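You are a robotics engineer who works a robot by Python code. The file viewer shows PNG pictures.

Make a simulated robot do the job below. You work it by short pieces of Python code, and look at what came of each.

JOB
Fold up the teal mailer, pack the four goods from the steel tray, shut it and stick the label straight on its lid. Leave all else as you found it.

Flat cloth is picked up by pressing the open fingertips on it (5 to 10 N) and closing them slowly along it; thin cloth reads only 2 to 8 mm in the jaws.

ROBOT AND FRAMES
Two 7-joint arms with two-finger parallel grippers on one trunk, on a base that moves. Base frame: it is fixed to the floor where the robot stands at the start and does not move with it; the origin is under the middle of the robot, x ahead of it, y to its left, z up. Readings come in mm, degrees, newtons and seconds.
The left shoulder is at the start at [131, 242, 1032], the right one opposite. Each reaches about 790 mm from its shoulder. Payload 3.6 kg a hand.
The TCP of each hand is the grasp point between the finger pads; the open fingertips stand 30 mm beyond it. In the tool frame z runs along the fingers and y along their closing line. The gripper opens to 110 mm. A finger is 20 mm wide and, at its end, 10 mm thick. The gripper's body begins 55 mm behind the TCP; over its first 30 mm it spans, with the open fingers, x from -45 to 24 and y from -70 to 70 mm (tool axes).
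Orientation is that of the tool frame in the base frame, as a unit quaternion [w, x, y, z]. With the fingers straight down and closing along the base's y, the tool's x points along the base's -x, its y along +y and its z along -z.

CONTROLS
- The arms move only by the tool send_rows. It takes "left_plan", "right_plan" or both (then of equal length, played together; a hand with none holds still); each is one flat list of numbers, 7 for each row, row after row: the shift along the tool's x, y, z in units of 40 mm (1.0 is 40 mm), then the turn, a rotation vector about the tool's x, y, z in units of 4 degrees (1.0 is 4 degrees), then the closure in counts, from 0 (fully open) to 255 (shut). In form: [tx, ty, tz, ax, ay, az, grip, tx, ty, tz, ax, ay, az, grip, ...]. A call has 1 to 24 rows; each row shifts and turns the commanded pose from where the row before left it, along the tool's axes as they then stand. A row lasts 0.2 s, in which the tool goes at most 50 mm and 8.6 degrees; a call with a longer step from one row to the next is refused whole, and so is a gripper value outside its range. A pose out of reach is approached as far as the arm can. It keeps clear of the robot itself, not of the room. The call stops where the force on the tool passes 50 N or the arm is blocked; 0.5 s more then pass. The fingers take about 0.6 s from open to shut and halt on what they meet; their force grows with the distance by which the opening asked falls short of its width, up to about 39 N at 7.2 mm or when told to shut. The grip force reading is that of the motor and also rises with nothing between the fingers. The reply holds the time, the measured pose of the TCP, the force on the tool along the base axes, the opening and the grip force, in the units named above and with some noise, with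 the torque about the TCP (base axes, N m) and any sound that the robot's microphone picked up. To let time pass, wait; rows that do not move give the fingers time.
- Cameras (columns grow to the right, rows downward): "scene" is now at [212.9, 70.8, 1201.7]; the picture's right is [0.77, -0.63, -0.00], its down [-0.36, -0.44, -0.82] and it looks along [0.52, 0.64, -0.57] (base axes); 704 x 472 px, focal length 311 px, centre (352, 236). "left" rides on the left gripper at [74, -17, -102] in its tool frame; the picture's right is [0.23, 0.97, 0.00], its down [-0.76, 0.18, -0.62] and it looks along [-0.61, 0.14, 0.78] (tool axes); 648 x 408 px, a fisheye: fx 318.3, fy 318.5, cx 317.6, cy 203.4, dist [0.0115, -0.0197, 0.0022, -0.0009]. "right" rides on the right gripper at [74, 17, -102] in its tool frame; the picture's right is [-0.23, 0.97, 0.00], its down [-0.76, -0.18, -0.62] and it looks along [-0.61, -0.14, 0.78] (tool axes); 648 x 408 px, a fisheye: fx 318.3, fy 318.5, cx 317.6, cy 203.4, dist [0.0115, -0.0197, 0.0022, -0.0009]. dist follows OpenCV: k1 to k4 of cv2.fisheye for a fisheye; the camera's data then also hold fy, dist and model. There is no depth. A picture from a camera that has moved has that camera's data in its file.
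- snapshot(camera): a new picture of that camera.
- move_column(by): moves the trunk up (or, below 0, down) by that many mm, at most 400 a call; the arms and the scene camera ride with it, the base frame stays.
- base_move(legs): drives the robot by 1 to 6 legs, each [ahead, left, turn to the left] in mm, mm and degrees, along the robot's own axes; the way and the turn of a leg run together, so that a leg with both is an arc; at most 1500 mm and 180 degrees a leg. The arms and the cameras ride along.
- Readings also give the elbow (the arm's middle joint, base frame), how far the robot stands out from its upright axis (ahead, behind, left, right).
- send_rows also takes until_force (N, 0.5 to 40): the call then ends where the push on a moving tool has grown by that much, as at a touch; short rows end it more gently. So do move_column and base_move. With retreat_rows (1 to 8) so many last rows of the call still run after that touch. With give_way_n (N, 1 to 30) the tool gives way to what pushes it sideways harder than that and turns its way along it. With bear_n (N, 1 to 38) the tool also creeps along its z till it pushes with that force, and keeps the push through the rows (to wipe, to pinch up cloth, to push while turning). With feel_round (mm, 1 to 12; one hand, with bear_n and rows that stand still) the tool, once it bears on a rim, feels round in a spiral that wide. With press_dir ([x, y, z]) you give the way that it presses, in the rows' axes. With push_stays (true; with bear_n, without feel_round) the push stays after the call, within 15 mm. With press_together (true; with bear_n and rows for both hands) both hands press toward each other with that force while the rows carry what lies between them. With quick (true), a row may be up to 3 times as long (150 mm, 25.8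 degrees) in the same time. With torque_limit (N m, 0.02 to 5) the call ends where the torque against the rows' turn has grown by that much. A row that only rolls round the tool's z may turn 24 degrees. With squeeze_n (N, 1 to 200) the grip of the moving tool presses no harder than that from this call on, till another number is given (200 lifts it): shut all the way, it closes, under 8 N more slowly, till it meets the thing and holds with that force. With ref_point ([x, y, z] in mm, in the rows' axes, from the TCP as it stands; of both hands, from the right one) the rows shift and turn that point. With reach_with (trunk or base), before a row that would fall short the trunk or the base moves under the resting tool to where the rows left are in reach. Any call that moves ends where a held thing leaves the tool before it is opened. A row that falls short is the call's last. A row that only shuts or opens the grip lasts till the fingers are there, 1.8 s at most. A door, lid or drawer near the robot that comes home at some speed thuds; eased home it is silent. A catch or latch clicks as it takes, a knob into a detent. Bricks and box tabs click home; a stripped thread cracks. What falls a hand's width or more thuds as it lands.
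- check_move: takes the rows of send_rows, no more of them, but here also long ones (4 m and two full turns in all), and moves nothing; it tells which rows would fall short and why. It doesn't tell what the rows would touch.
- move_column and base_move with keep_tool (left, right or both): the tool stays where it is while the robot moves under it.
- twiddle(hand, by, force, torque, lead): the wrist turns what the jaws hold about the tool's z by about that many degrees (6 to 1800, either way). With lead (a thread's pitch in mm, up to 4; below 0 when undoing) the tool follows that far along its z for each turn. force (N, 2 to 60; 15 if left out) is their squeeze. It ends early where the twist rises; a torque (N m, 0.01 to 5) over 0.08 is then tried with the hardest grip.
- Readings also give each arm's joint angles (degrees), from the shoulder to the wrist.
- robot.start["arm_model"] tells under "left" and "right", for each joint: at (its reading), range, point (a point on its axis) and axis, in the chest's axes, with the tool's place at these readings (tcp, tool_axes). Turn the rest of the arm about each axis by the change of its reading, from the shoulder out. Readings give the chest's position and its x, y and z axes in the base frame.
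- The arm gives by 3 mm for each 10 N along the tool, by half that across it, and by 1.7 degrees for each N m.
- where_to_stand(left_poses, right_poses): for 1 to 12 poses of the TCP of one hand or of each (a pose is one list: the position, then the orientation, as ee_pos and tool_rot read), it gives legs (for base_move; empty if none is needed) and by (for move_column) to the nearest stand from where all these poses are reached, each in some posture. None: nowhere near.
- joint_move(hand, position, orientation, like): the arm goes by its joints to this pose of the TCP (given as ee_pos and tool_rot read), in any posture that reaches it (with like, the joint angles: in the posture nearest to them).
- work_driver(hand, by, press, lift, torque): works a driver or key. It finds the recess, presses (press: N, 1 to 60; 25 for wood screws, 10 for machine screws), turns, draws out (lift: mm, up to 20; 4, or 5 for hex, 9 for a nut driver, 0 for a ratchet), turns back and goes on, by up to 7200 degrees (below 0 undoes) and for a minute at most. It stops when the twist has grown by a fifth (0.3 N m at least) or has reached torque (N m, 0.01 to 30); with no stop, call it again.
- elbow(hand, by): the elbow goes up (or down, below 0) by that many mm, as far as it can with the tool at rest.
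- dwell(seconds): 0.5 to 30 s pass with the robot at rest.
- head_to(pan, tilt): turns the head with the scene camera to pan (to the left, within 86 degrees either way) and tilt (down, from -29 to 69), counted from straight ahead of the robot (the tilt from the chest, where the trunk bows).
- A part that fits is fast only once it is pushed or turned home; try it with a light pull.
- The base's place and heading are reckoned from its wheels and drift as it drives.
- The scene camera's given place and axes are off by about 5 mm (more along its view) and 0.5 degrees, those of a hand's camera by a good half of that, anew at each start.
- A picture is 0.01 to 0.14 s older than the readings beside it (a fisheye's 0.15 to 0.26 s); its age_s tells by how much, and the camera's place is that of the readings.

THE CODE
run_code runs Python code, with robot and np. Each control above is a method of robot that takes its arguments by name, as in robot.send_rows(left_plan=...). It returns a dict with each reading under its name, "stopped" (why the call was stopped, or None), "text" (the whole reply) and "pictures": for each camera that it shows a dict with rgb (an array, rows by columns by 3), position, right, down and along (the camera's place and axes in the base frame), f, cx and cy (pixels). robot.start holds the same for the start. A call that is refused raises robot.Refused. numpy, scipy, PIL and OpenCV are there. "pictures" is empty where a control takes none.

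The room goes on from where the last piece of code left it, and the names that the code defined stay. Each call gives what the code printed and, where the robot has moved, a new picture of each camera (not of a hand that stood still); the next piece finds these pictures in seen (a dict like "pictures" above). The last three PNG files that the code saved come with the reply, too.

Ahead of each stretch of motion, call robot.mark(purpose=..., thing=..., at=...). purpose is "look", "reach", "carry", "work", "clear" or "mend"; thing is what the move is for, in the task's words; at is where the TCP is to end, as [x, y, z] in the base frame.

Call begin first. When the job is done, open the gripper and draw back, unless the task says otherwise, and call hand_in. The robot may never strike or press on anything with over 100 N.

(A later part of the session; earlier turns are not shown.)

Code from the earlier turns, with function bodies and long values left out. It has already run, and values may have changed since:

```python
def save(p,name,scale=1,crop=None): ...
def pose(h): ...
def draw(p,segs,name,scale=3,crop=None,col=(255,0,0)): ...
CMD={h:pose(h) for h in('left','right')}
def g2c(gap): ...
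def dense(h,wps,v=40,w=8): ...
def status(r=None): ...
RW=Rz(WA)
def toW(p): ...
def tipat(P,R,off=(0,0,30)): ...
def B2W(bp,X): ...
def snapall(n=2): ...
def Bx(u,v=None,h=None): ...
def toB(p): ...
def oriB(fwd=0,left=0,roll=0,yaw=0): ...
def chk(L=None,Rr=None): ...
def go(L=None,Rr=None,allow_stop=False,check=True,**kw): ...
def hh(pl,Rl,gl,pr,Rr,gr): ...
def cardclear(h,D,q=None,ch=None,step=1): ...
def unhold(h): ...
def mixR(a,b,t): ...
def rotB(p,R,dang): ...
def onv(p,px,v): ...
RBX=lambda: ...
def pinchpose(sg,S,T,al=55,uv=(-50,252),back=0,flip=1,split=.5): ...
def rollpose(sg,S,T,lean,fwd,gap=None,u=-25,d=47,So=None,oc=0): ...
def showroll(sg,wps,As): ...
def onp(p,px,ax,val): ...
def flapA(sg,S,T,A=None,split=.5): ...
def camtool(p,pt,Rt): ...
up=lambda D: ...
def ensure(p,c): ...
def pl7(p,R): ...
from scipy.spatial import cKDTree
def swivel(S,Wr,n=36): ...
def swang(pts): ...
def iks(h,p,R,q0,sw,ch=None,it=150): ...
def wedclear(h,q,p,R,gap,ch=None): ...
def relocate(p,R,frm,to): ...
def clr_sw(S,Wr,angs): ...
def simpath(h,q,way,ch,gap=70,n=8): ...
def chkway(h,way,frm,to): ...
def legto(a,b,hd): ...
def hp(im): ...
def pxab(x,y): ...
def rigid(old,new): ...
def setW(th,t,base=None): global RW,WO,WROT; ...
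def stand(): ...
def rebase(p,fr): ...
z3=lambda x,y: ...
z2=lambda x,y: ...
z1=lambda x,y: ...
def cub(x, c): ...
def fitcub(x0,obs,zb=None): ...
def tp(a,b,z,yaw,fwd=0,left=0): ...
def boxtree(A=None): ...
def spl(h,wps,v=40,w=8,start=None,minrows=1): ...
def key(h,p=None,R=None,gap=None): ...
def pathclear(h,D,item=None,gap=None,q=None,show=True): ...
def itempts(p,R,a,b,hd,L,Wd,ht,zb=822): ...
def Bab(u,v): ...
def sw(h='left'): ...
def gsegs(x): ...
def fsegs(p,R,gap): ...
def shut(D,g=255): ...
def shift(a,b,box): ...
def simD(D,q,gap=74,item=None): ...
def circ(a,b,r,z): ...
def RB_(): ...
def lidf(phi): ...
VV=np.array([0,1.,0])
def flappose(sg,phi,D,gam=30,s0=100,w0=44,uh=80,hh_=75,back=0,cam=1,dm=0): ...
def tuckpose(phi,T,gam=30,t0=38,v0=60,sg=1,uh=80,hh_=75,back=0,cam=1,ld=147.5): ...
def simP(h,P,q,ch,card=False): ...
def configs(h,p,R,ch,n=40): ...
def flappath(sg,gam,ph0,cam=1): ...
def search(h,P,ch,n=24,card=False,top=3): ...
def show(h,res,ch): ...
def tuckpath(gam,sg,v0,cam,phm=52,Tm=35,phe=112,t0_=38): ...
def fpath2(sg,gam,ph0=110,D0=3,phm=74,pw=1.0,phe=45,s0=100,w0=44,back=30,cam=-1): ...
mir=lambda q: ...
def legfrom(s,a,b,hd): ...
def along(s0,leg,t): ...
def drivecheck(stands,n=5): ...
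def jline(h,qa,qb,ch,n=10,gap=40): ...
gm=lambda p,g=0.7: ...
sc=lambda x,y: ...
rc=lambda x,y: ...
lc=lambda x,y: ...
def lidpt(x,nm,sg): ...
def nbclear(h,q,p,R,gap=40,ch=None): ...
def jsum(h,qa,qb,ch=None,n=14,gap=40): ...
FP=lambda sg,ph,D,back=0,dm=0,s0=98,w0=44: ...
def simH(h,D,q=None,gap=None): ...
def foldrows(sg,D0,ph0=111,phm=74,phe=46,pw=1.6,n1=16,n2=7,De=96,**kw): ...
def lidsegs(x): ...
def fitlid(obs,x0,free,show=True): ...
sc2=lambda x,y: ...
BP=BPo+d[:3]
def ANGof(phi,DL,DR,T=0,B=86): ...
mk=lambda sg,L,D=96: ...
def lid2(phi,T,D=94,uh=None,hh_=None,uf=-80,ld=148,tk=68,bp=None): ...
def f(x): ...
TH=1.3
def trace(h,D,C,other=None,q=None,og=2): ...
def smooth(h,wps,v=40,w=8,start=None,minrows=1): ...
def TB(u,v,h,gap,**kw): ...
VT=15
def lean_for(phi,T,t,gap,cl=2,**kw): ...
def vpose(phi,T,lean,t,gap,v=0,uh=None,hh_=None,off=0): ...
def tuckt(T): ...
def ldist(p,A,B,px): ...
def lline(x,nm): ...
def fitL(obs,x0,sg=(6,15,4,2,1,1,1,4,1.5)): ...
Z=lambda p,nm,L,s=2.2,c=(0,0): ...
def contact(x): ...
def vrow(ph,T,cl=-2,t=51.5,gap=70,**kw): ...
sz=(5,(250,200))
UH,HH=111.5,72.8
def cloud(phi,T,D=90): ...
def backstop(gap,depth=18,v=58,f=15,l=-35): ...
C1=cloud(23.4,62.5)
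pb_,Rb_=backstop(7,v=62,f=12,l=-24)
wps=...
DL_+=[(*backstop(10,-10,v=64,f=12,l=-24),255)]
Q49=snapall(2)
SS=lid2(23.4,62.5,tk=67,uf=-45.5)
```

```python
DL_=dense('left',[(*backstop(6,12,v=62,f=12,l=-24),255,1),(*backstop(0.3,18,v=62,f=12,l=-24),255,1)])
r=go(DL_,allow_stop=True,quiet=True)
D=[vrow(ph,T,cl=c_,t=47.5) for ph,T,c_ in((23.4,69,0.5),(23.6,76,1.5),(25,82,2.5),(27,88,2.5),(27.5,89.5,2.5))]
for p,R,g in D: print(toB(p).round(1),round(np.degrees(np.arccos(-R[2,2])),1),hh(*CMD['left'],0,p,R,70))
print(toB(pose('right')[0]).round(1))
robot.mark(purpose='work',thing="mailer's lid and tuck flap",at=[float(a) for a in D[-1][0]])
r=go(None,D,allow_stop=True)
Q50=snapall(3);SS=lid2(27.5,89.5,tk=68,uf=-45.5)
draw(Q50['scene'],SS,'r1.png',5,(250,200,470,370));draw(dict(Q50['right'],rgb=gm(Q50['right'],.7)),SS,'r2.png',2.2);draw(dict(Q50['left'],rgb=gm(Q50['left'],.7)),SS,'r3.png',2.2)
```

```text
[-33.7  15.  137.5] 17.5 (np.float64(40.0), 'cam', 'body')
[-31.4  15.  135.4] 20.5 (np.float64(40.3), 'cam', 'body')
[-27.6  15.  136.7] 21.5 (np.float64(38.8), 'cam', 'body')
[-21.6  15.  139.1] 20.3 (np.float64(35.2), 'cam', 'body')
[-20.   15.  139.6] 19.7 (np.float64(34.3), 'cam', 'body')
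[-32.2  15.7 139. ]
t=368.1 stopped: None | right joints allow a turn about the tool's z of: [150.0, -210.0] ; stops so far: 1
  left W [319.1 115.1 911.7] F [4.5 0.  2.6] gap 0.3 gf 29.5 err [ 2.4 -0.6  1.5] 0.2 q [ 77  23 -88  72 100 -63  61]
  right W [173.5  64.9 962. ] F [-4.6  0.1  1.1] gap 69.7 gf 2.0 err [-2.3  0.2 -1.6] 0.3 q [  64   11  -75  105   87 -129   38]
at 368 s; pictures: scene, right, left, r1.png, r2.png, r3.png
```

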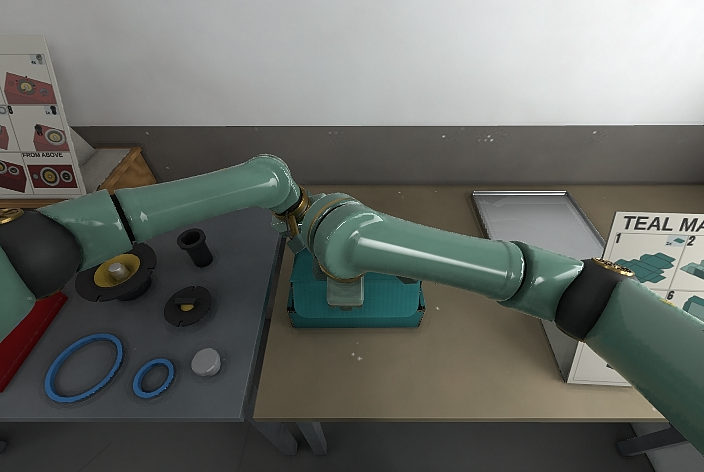

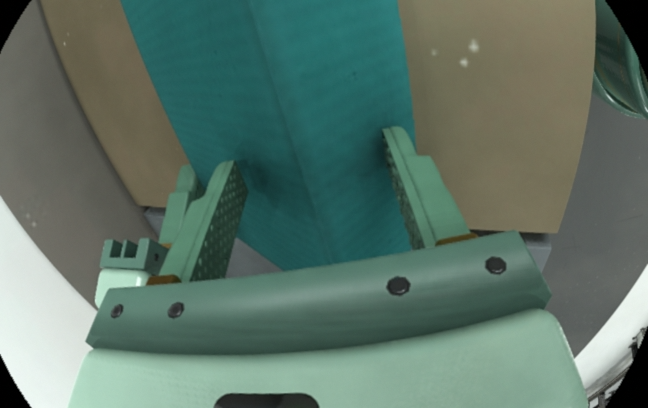

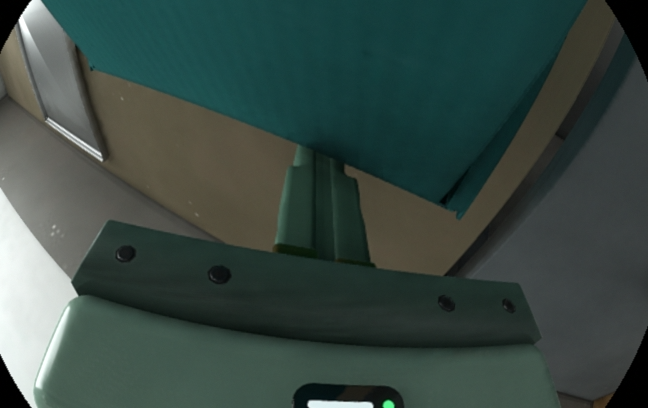

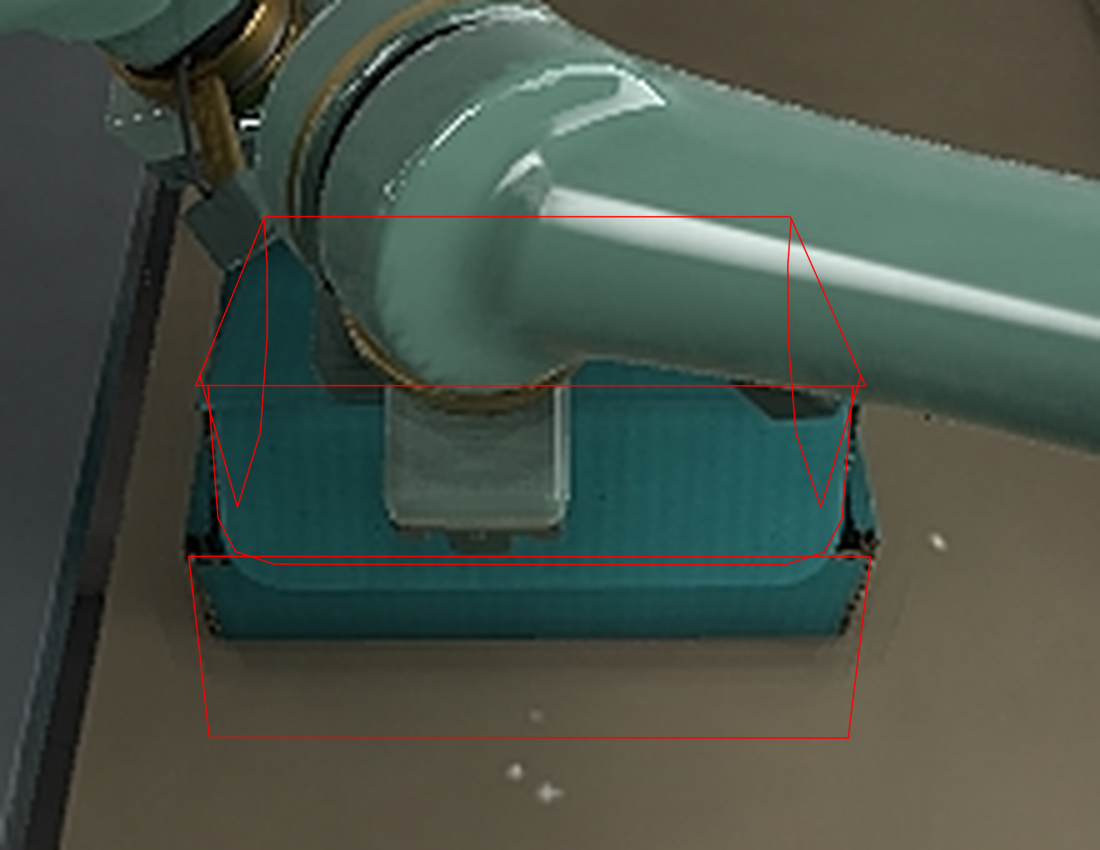

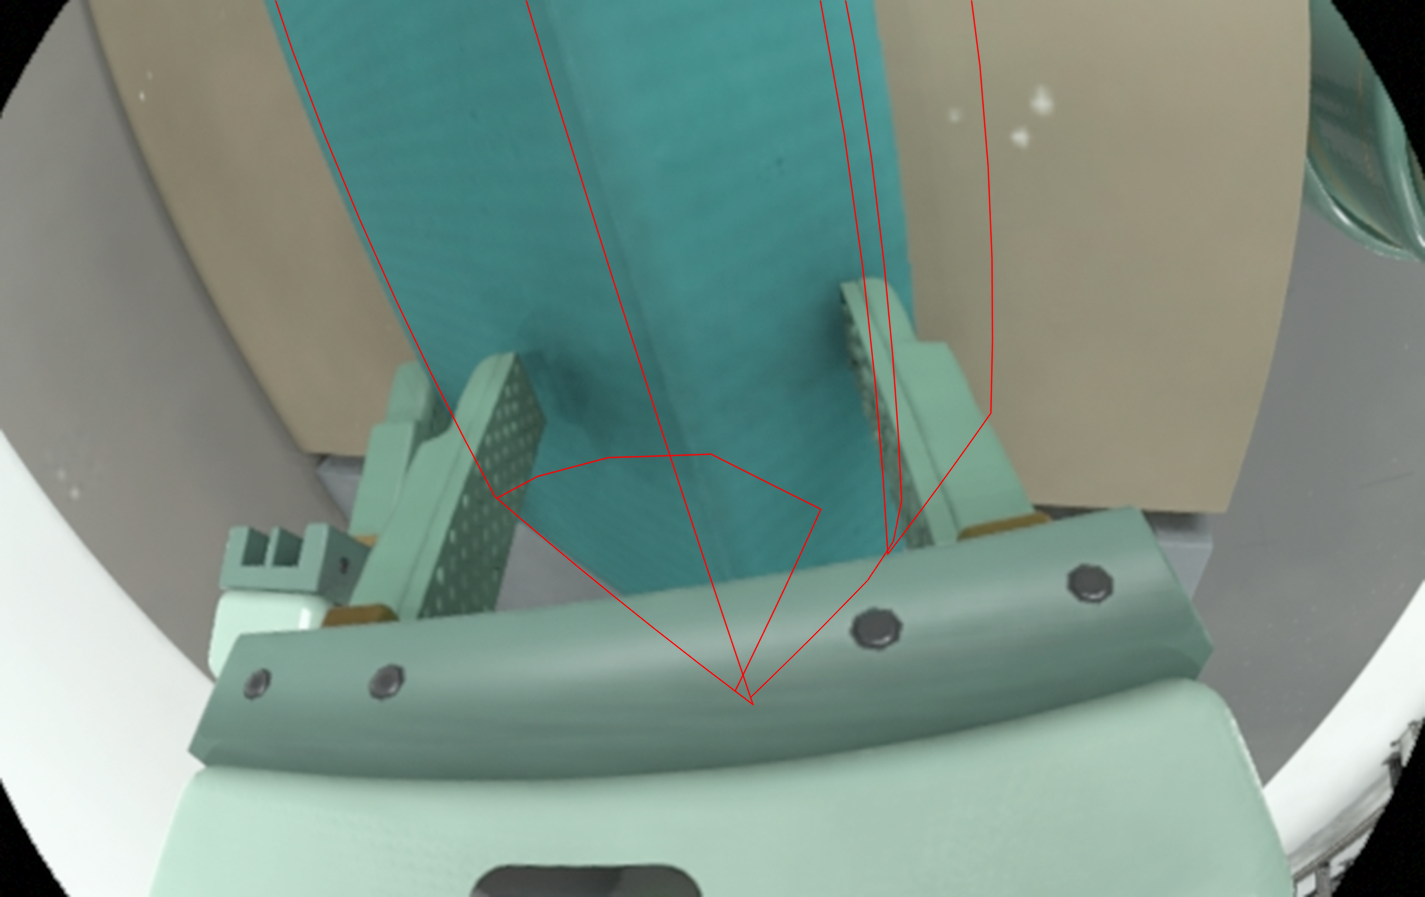

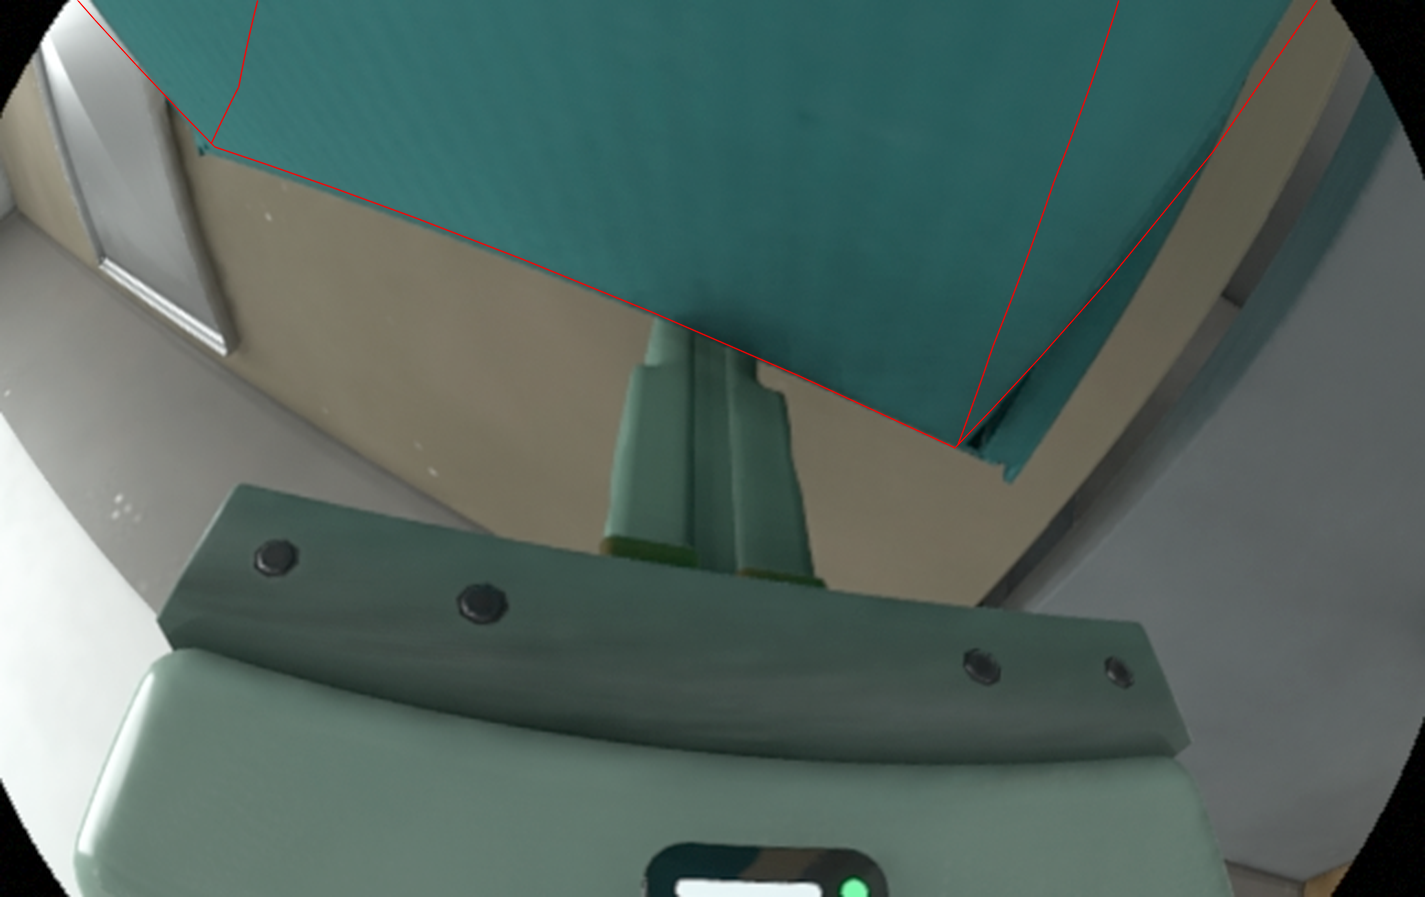

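```python
save(gm(Q50['scene'],.6),'r1.png',8,(275,255,440,335));save(gm(Q50['right'],.7),'r2.png',4,(220,0,440,280))
ob=Z(Q50['right'],'ridge',[(542,0),(635,290),(733,578)])+Z(Q50['right'],'tipo',[(874,0),(898,160),(916,310)])+Z(Q50['right'],'hinge',[(265,0),(350,220),(415,360)])\
 +Z(Q50['left'],'hinge',[(260,170),(560,277),(900,422)])+Z(Q50['scene'],'tipo',[(330,589),(730,588)],*sz)+Z(Q50['scene'],'ridge',[(260,404),(650,403)],*sz)
xl=fitL(ob,[25,80,112,72.8,68,147.5,0,-45,73],sg=(9,20,5,.7,.7,.7,1,9,.7));contact(xl)
```

```text
phi,T,uh,hh,tk,ld,yaw,uf,hf [ 25.5  84.4 111.6  73.1  68.2 147.3   1.2 -45.   73. ] [ 0.5  0.8 -0.8 -0.5  0.6  0.3  0.1  1.5  2.4 -0.9 -1.4 -0.2 -0.4 -1.6 -0.8 -1.8]
front finger t 45.2 off -0.9 | rear finger s 103.0 off 3.2 | tuck tip [-56.6   0.   78.1]
at 368 s; pictures: r1.png, r2.png
```

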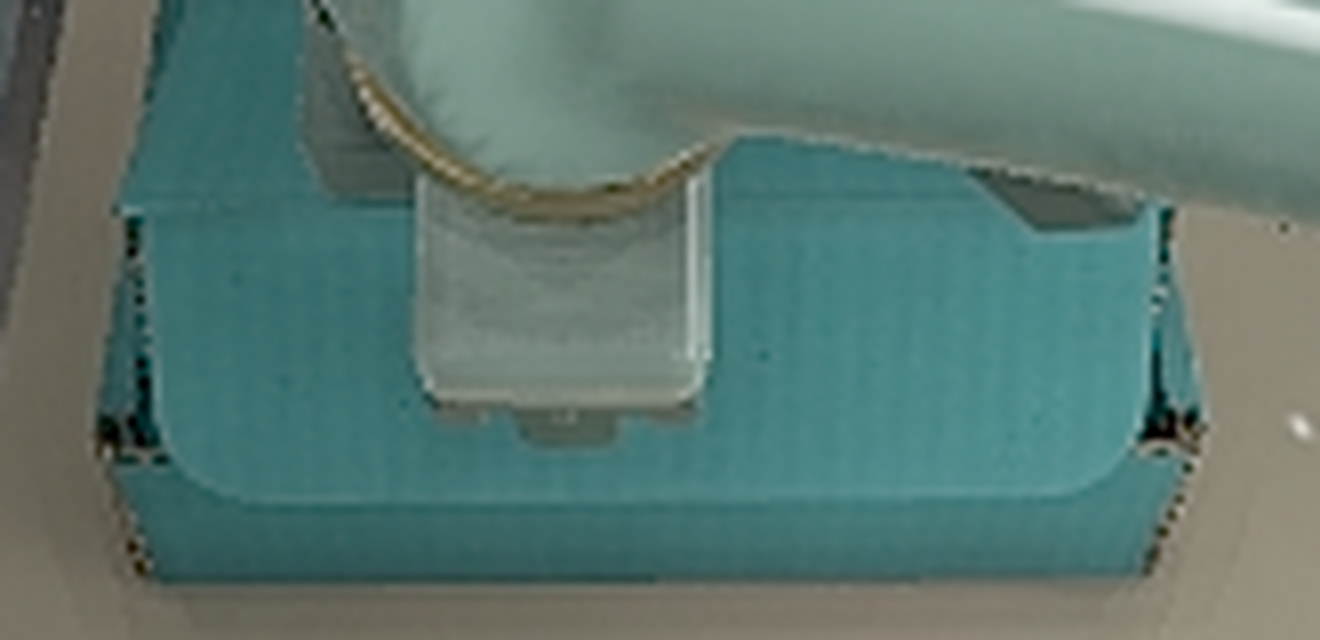

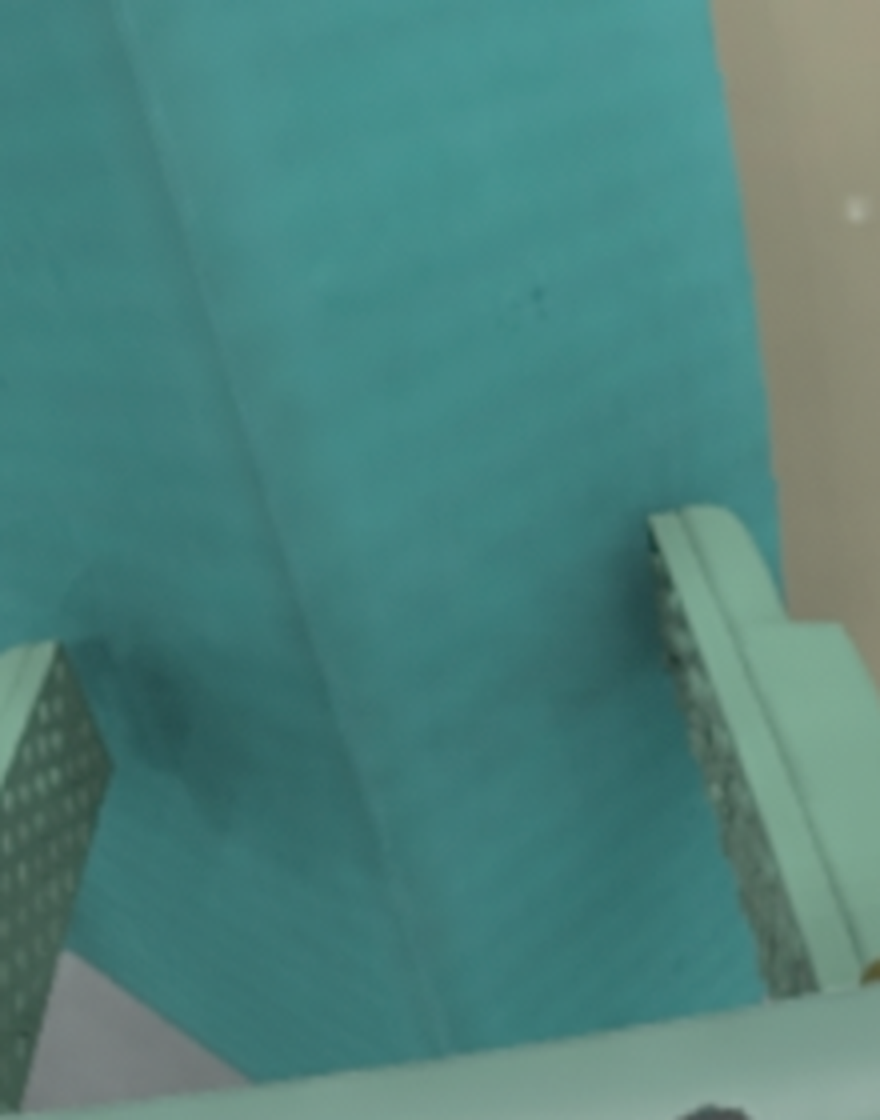

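```python
comp=RW@np.array([2.3,0,1.6])
D=[vrow(ph,T,cl=c_,t=45.5) for ph,T,c_ in((27.3,87.5,3),(29.3,92,3),(30.7,97,2.5),(31,102,1.5),(31,105,1))];D=[(p+comp,R,g) for p,R,g in D]
for p,R,g in D: print(toB(p).round(1),round(np.degrees(np.arccos(-R[2,2])),1),hh(*CMD['left'],0,p,R,70))
r=go(None,D,allow_stop=True)
Q51=snapall(3);SS=lid2(31,105,tk=68,uf=-45.5)
draw(dict(Q51['scene'],rgb=gm(Q51['scene'],.6)),SS[:-4],'r1.png',8,(275,255,440,335));draw(dict(Q51['right'],rgb=gm(Q51['right'],.7)),SS,'r2.png',2.2)
```

```text
[-17.   15.  142.6] 18.0 (np.float64(33.4), 'cam', 'body')
[-11.6  15.  145.3] 16.3 (np.float64(33.0), 'cam', 'body')
[ -5.8  15.  146.1] 14.0 (np.float64(32.5), 'cam', 'body')
[ -0.7  15.  144.4] 12.0 (np.float64(31.1), 'cam', 'body')
[  2.4  15.  143. ] 10.8 (np.float64(30.2), 'cam', 'body')
t=369.6 stopped: None | right joints allow a turn about the tool's z of: [140.0, -200.0] ; stops so far: 1
  left W [319.1 115.1 911.7] F [4.1 0.2 2.8] gap 0.3 gf 29.6 err [ 2.4 -0.6  1.5] 0.4 q [ 77  23 -88  72 100 -63  61]
  right W [195.8  64.4 964.5] F [-4.9 -0.1  1.4] gap 69.7 gf 1.7 err [-2.3 -0.2 -2.5] 0.1 q [  66    9  -71   95   96 -128   31]
at 370 s; pictures: scene, right, r1.png, r2.png
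```

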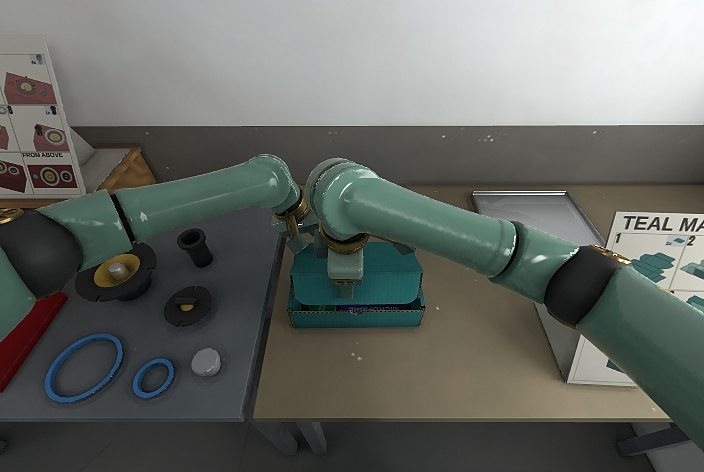

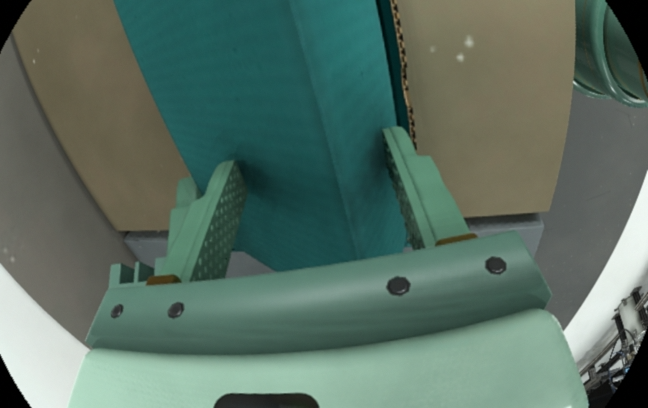

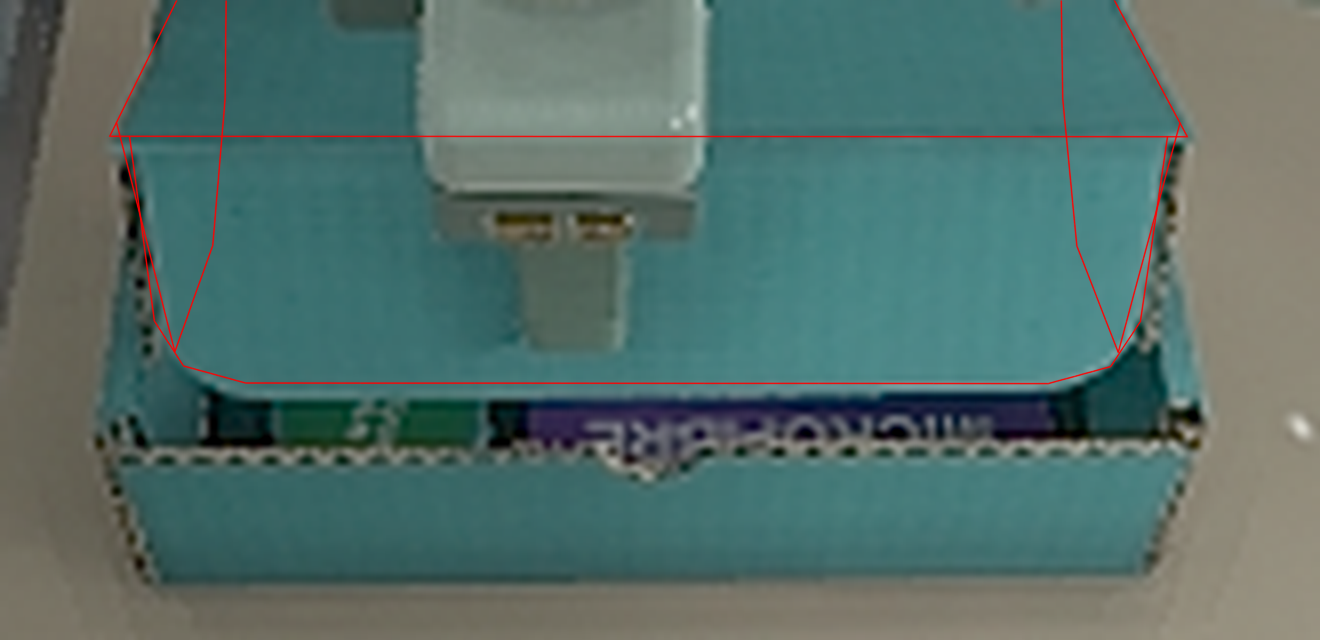

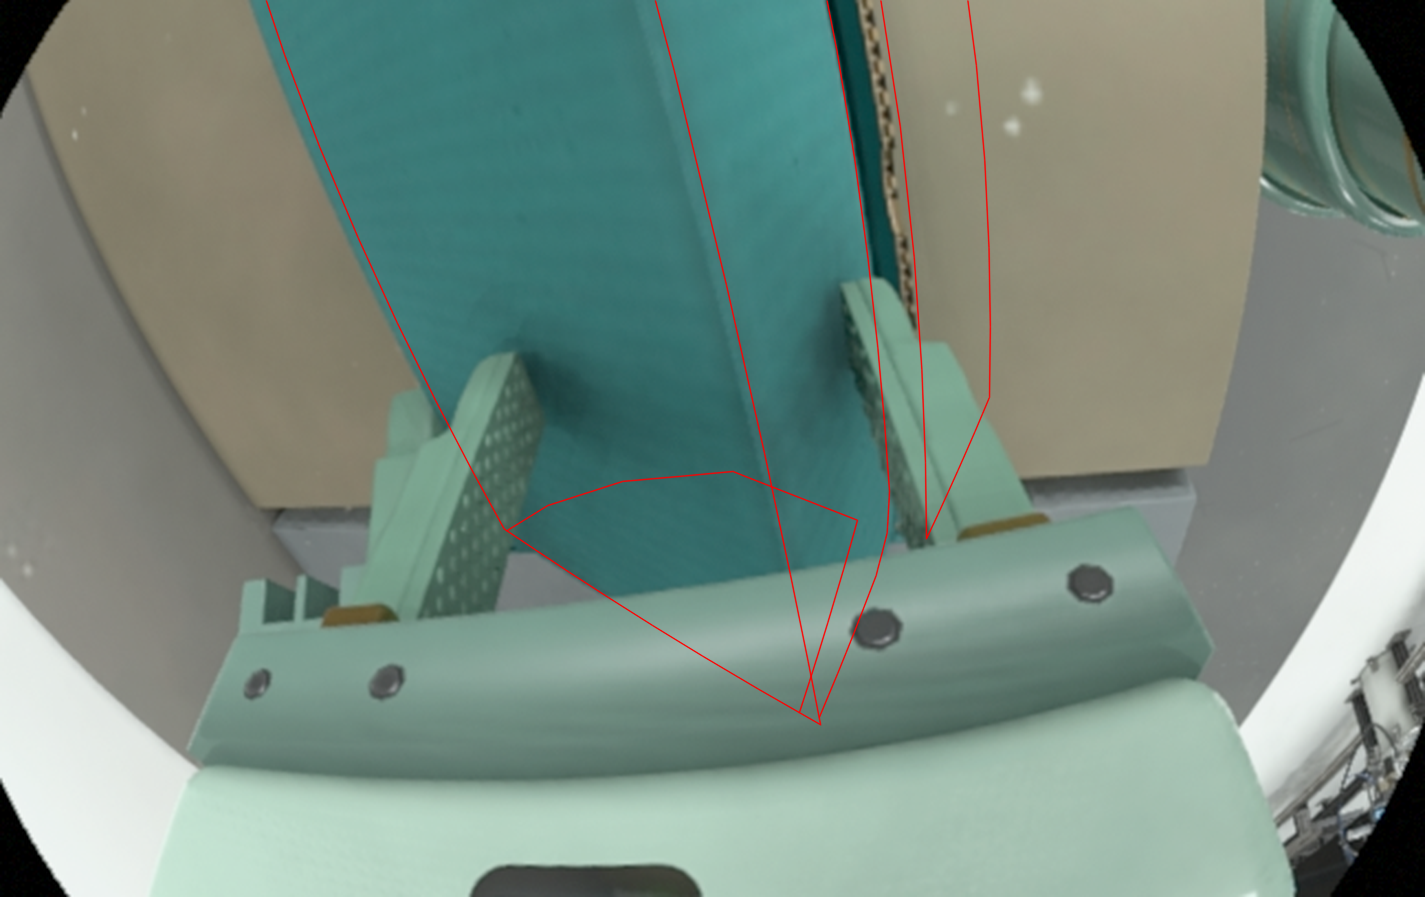

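```python
D=[vrow(ph,T,cl=c_,t=45.5) for ph,T,c_ in((29,105,0),(26.5,105,-0.5),(24,104.5,-0.5),(22,103,-0.5))];D=[(p+RW@np.array([2.3,0,1.0]),R,g) for p,R,g in D]
for p,R,g in D: print(toB(p).round(1),round(np.degrees(np.arccos(-R[2,2])),1),hh(*CMD['left'],0,p,R,70))
robot.mark(purpose='work',thing="mailer's lid and tuck flap",at=[float(a) for a in D[-1][0]])
r=go(None,D,allow_stop=True)
Q52=snapall(3);SS=lid2(22,103,tk=68,uf=-44)
save(gm(Q52['scene'],.6),'r1.png',8,(275,255,440,335));draw(dict(Q52['right'],rgb=gm(Q52['right'],.7)),SS,'r2.png',2.2)
```

```text
[  0.7  15.  138. ] 11.7 (np.float64(28.5), 'cam', 'body')
[ -1.7  15.  132.7] 13.7 (np.float64(26.7), 'cam', 'body')
[ -4.5  15.  127.7] 16.3 (np.float64(25.3), 'cam', 'body')
[ -7.7  15.  123.9] 18.5 (np.float64(24.5), 'cam', 'body')
t=370.7 stopped: None | right joints allow a turn about the tool's z of: [160.0, -200.0] ; stops so far: 1
  left W [319.1 115.1 911.7] F [3.9 0.9 3.1] gap 0.3 gf 29.1 err [ 2.4 -0.6  1.5] 0.4 q [ 77  23 -88  72 100 -62  60]
  right W [188.5  66.1 948. ] F [-3.2 -1.3  2.9] gap 69.6 gf 1.2 err [0.5 1.4 0.1] 0.4 q [  62   10  -73  100   84 -126   32]
at 371 s; pictures: scene, right, r1.png, r2.png
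```

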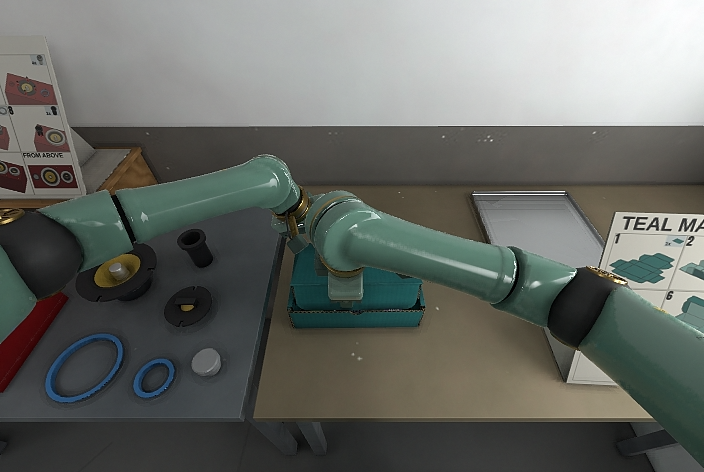

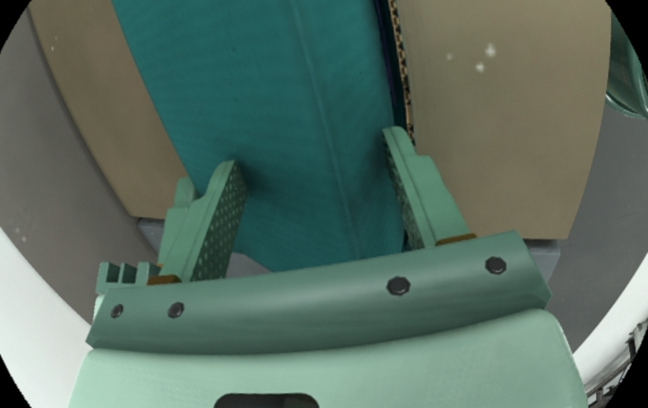

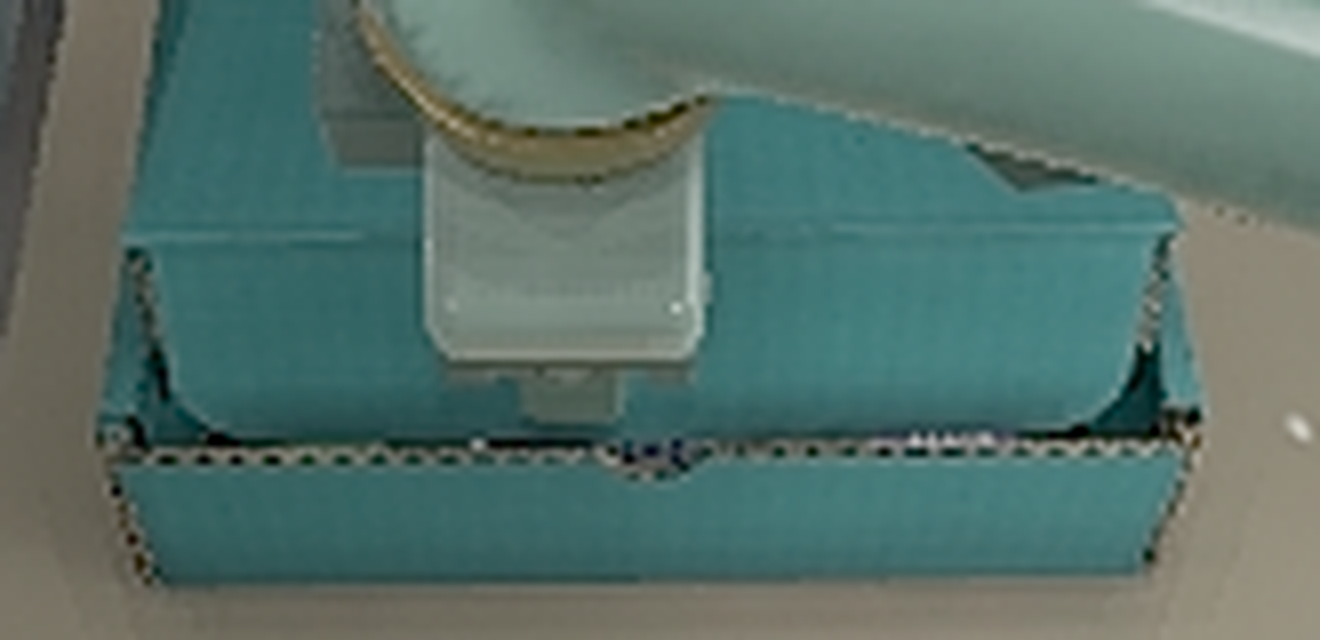

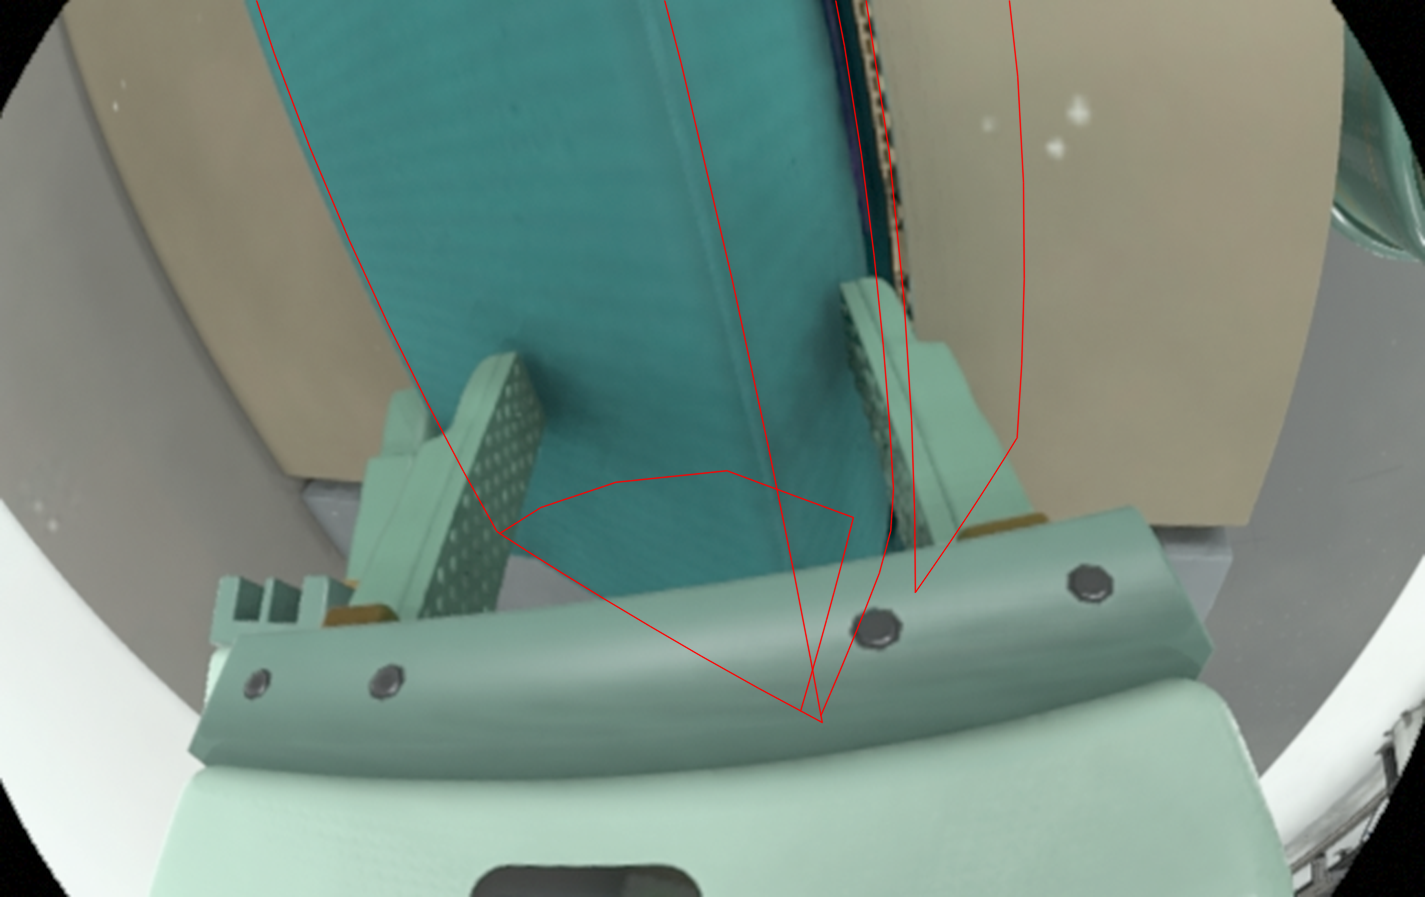

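```python
def rpose(phi,lean,sr,gap,v=VT):
    s,n=lidf(phi);l=np.radians(lean);fw=np.array([-np.cos(l),0,-np.sin(l)]);rear=np.array([UH,v,HH])+s*sr-n*TH;R=oriB(fwd=lean,roll=90)
    return tipat(Bx(rear+fw*gap/2),R),R,g2c(gap),rear+fw*gap
p,R=pose('right');rear=toB(p+R@[0,-34.8,30]);rear2=toB(p+R@[0,34.8,30]);rear=rear if rear[0]>rear2[0] else rear2;s,n=lidf(22);print(rear,(rear-[UH,0,HH])@s,-(rear-[UH,0,HH])@n-TH)
K=[(21,14,90,72),(18,8,91,76),(14,3,92,80),(9,0,93,82),(4,0,93,82)]
D=[rpose(*k_) for k_ in K]
for (p,R,g,f),k_ in zip(D,K): print(k_,toB(p).round(1),f.round(1),hh(*CMD['left'],0,p,R,k_[3]))
```

```text
[ 35.3  16.7 106.5] 83.31802655939211 1.3919460391337821
(21, 14, 90, 72) [-14.2  15.  126.7] [-41.9  15.   88.8] (np.float64(25.8), 'cam', 'body')
(18, 8, 91, 76) [-16.4  15.  126.6] [-49.9  15.   91.6] (np.float64(24.7), 'cam', 'body')
(14, 3, 92, 80) [-19.   15.  124.2] [-57.3  15.   92.1] (np.float64(23.0), 'cam', 'body')
(9, 0, 93, 82) [-21.2  15.  118.6] [-62.2  15.   88.6] (np.float64(20.3), 'cam', 'body')
(4, 0, 93, 82) [-22.2  15.  110.6] [-63.2  15.   80.6] (np.float64(17.2), 'cam', 'body')
at 371 s; pictures: none, as the robot has not moved
```

```python
import inspect
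status()
```

```text
  left W [319.1 115.1 911.7] F [3.9 0.9 3.1] gap 0.3 gf 29.1 err [ 2.4 -0.6  1.5] 0.4 q [ 77  23 -88  72 100 -62  60]
  right W [188.5  66.1 948. ] F [-3.2 -1.3  2.9] gap 69.6 gf 1.2 err [0.5 1.4 0.1] 0.4 q [  62   10  -73  100   84 -126   32]
at 371 s; pictures: none, as the robot has not moved
```

```python
Q60=snapall()
for k in Q60: print(k, Q60[k]['rgb'].shape)
```

```text
scene (472, 704, 3)
left (408, 648, 3)
right (408, 648, 3)
at 371 s; pictures: none, as the robot has not moved
```

```python
save(Q60['scene'],'a.png',2);save(Q60['left'],'b.png',2);save(Q60['right'],'c.png',2)
K=[(21,14,86,72),(18,8,88,76),(14,3,90,80),(9,0,92,82),(4,0,93,82),(-1.5,0,93,82)]
for k in K:
    p,R,g,fr=rpose(*k);print(k,toW(p),np.round(fr,1))
D=dense('right',[rpose(*k)[:3] for k in K],v=6,w=3)
print(len(D))
trace('right',D,cloud(10,95),other=pose('left'),og=1)
```

```text
(21, 14, 86, 72) [185.2  64.6 949.2] [-38.2  15.   87.4]
(18, 8, 88, 76) [182.1  64.7 949.6] [-47.1  15.   90.7]
(14, 3, 90, 80) [178.7  64.7 947.7] [-55.4  15.   91.6]
(9, 0, 92, 82) [175.6  64.7 942.5] [-61.2  15.   88.5]
(4, 0, 93, 82) [173.6  64.7 934.6] [-63.2  15.   80.6]
(-1.5, 0, 93, 82) [173.2  64.7 925.7] [-63.5  15.   71.7]
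12
[-1 15 96] box 1 f+/tuck hh ((24.8), 'cam', 'body') low 907 [  62   10  -72  100   87 -127   32] 
[-3 15 96] box 3 f+/tuck hh ((24.8), 'cam', 'body') low 909 [  63    9  -72   99   90 -127   32] 
[-6 15 96] box 8 f+/tuck hh ((24.4), 'cam', 'body') low 911 [  63    9  -71   97   93 -128   32] 
[-9 15 96] box 12 f+/tuck hh ((24.1), 'cam', 'body') low 913 [  64    9  -71   95   97 -129   31] 
[-12  15  95] box 11 f-/lid hh ((23.4), 'cam', 'body') low 914 [  64    9  -71   94   99 -129   31] 
[-15  15  94] box 8 f-/lid hh ((22.6), 'cam', 'body') low 915 [  64    8  -70   92  102 -129   31] 
[-18  15  91] box 4 f-/lid hh ((21.4), 'cam', 'body') low 914 [  64    8  -70   91  103 -129   30] 
[-20  15  88] box 0 f-/lid hh ((20.1), 'cam', 'body') low 912 [  64    8  -70   90  104 -129   30] 
[-21  15  85] box 1 f-/lid hh ((18.5), 'cam', 'body') low 909 [  64    8  -70   90  104 -129   30] 
[-22  15  81] box 1 f-/lid hh ((17.4), 'cam', 'body') low 905 [  63    8  -70   90  103 -129   29] 
[-22  15  76] box 0 f-/lid hh ((15.9), 'cam', 'body') low 900 [  62    8  -70   90  102 -128   29] 
[-23  15  72] box 1 f-/lid hh ((15.6), 'cam', 'body') low 896 [  62    8  -70   90  101 -128   28]
at 371 s; pictures: a.png, b.png, c.png
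```

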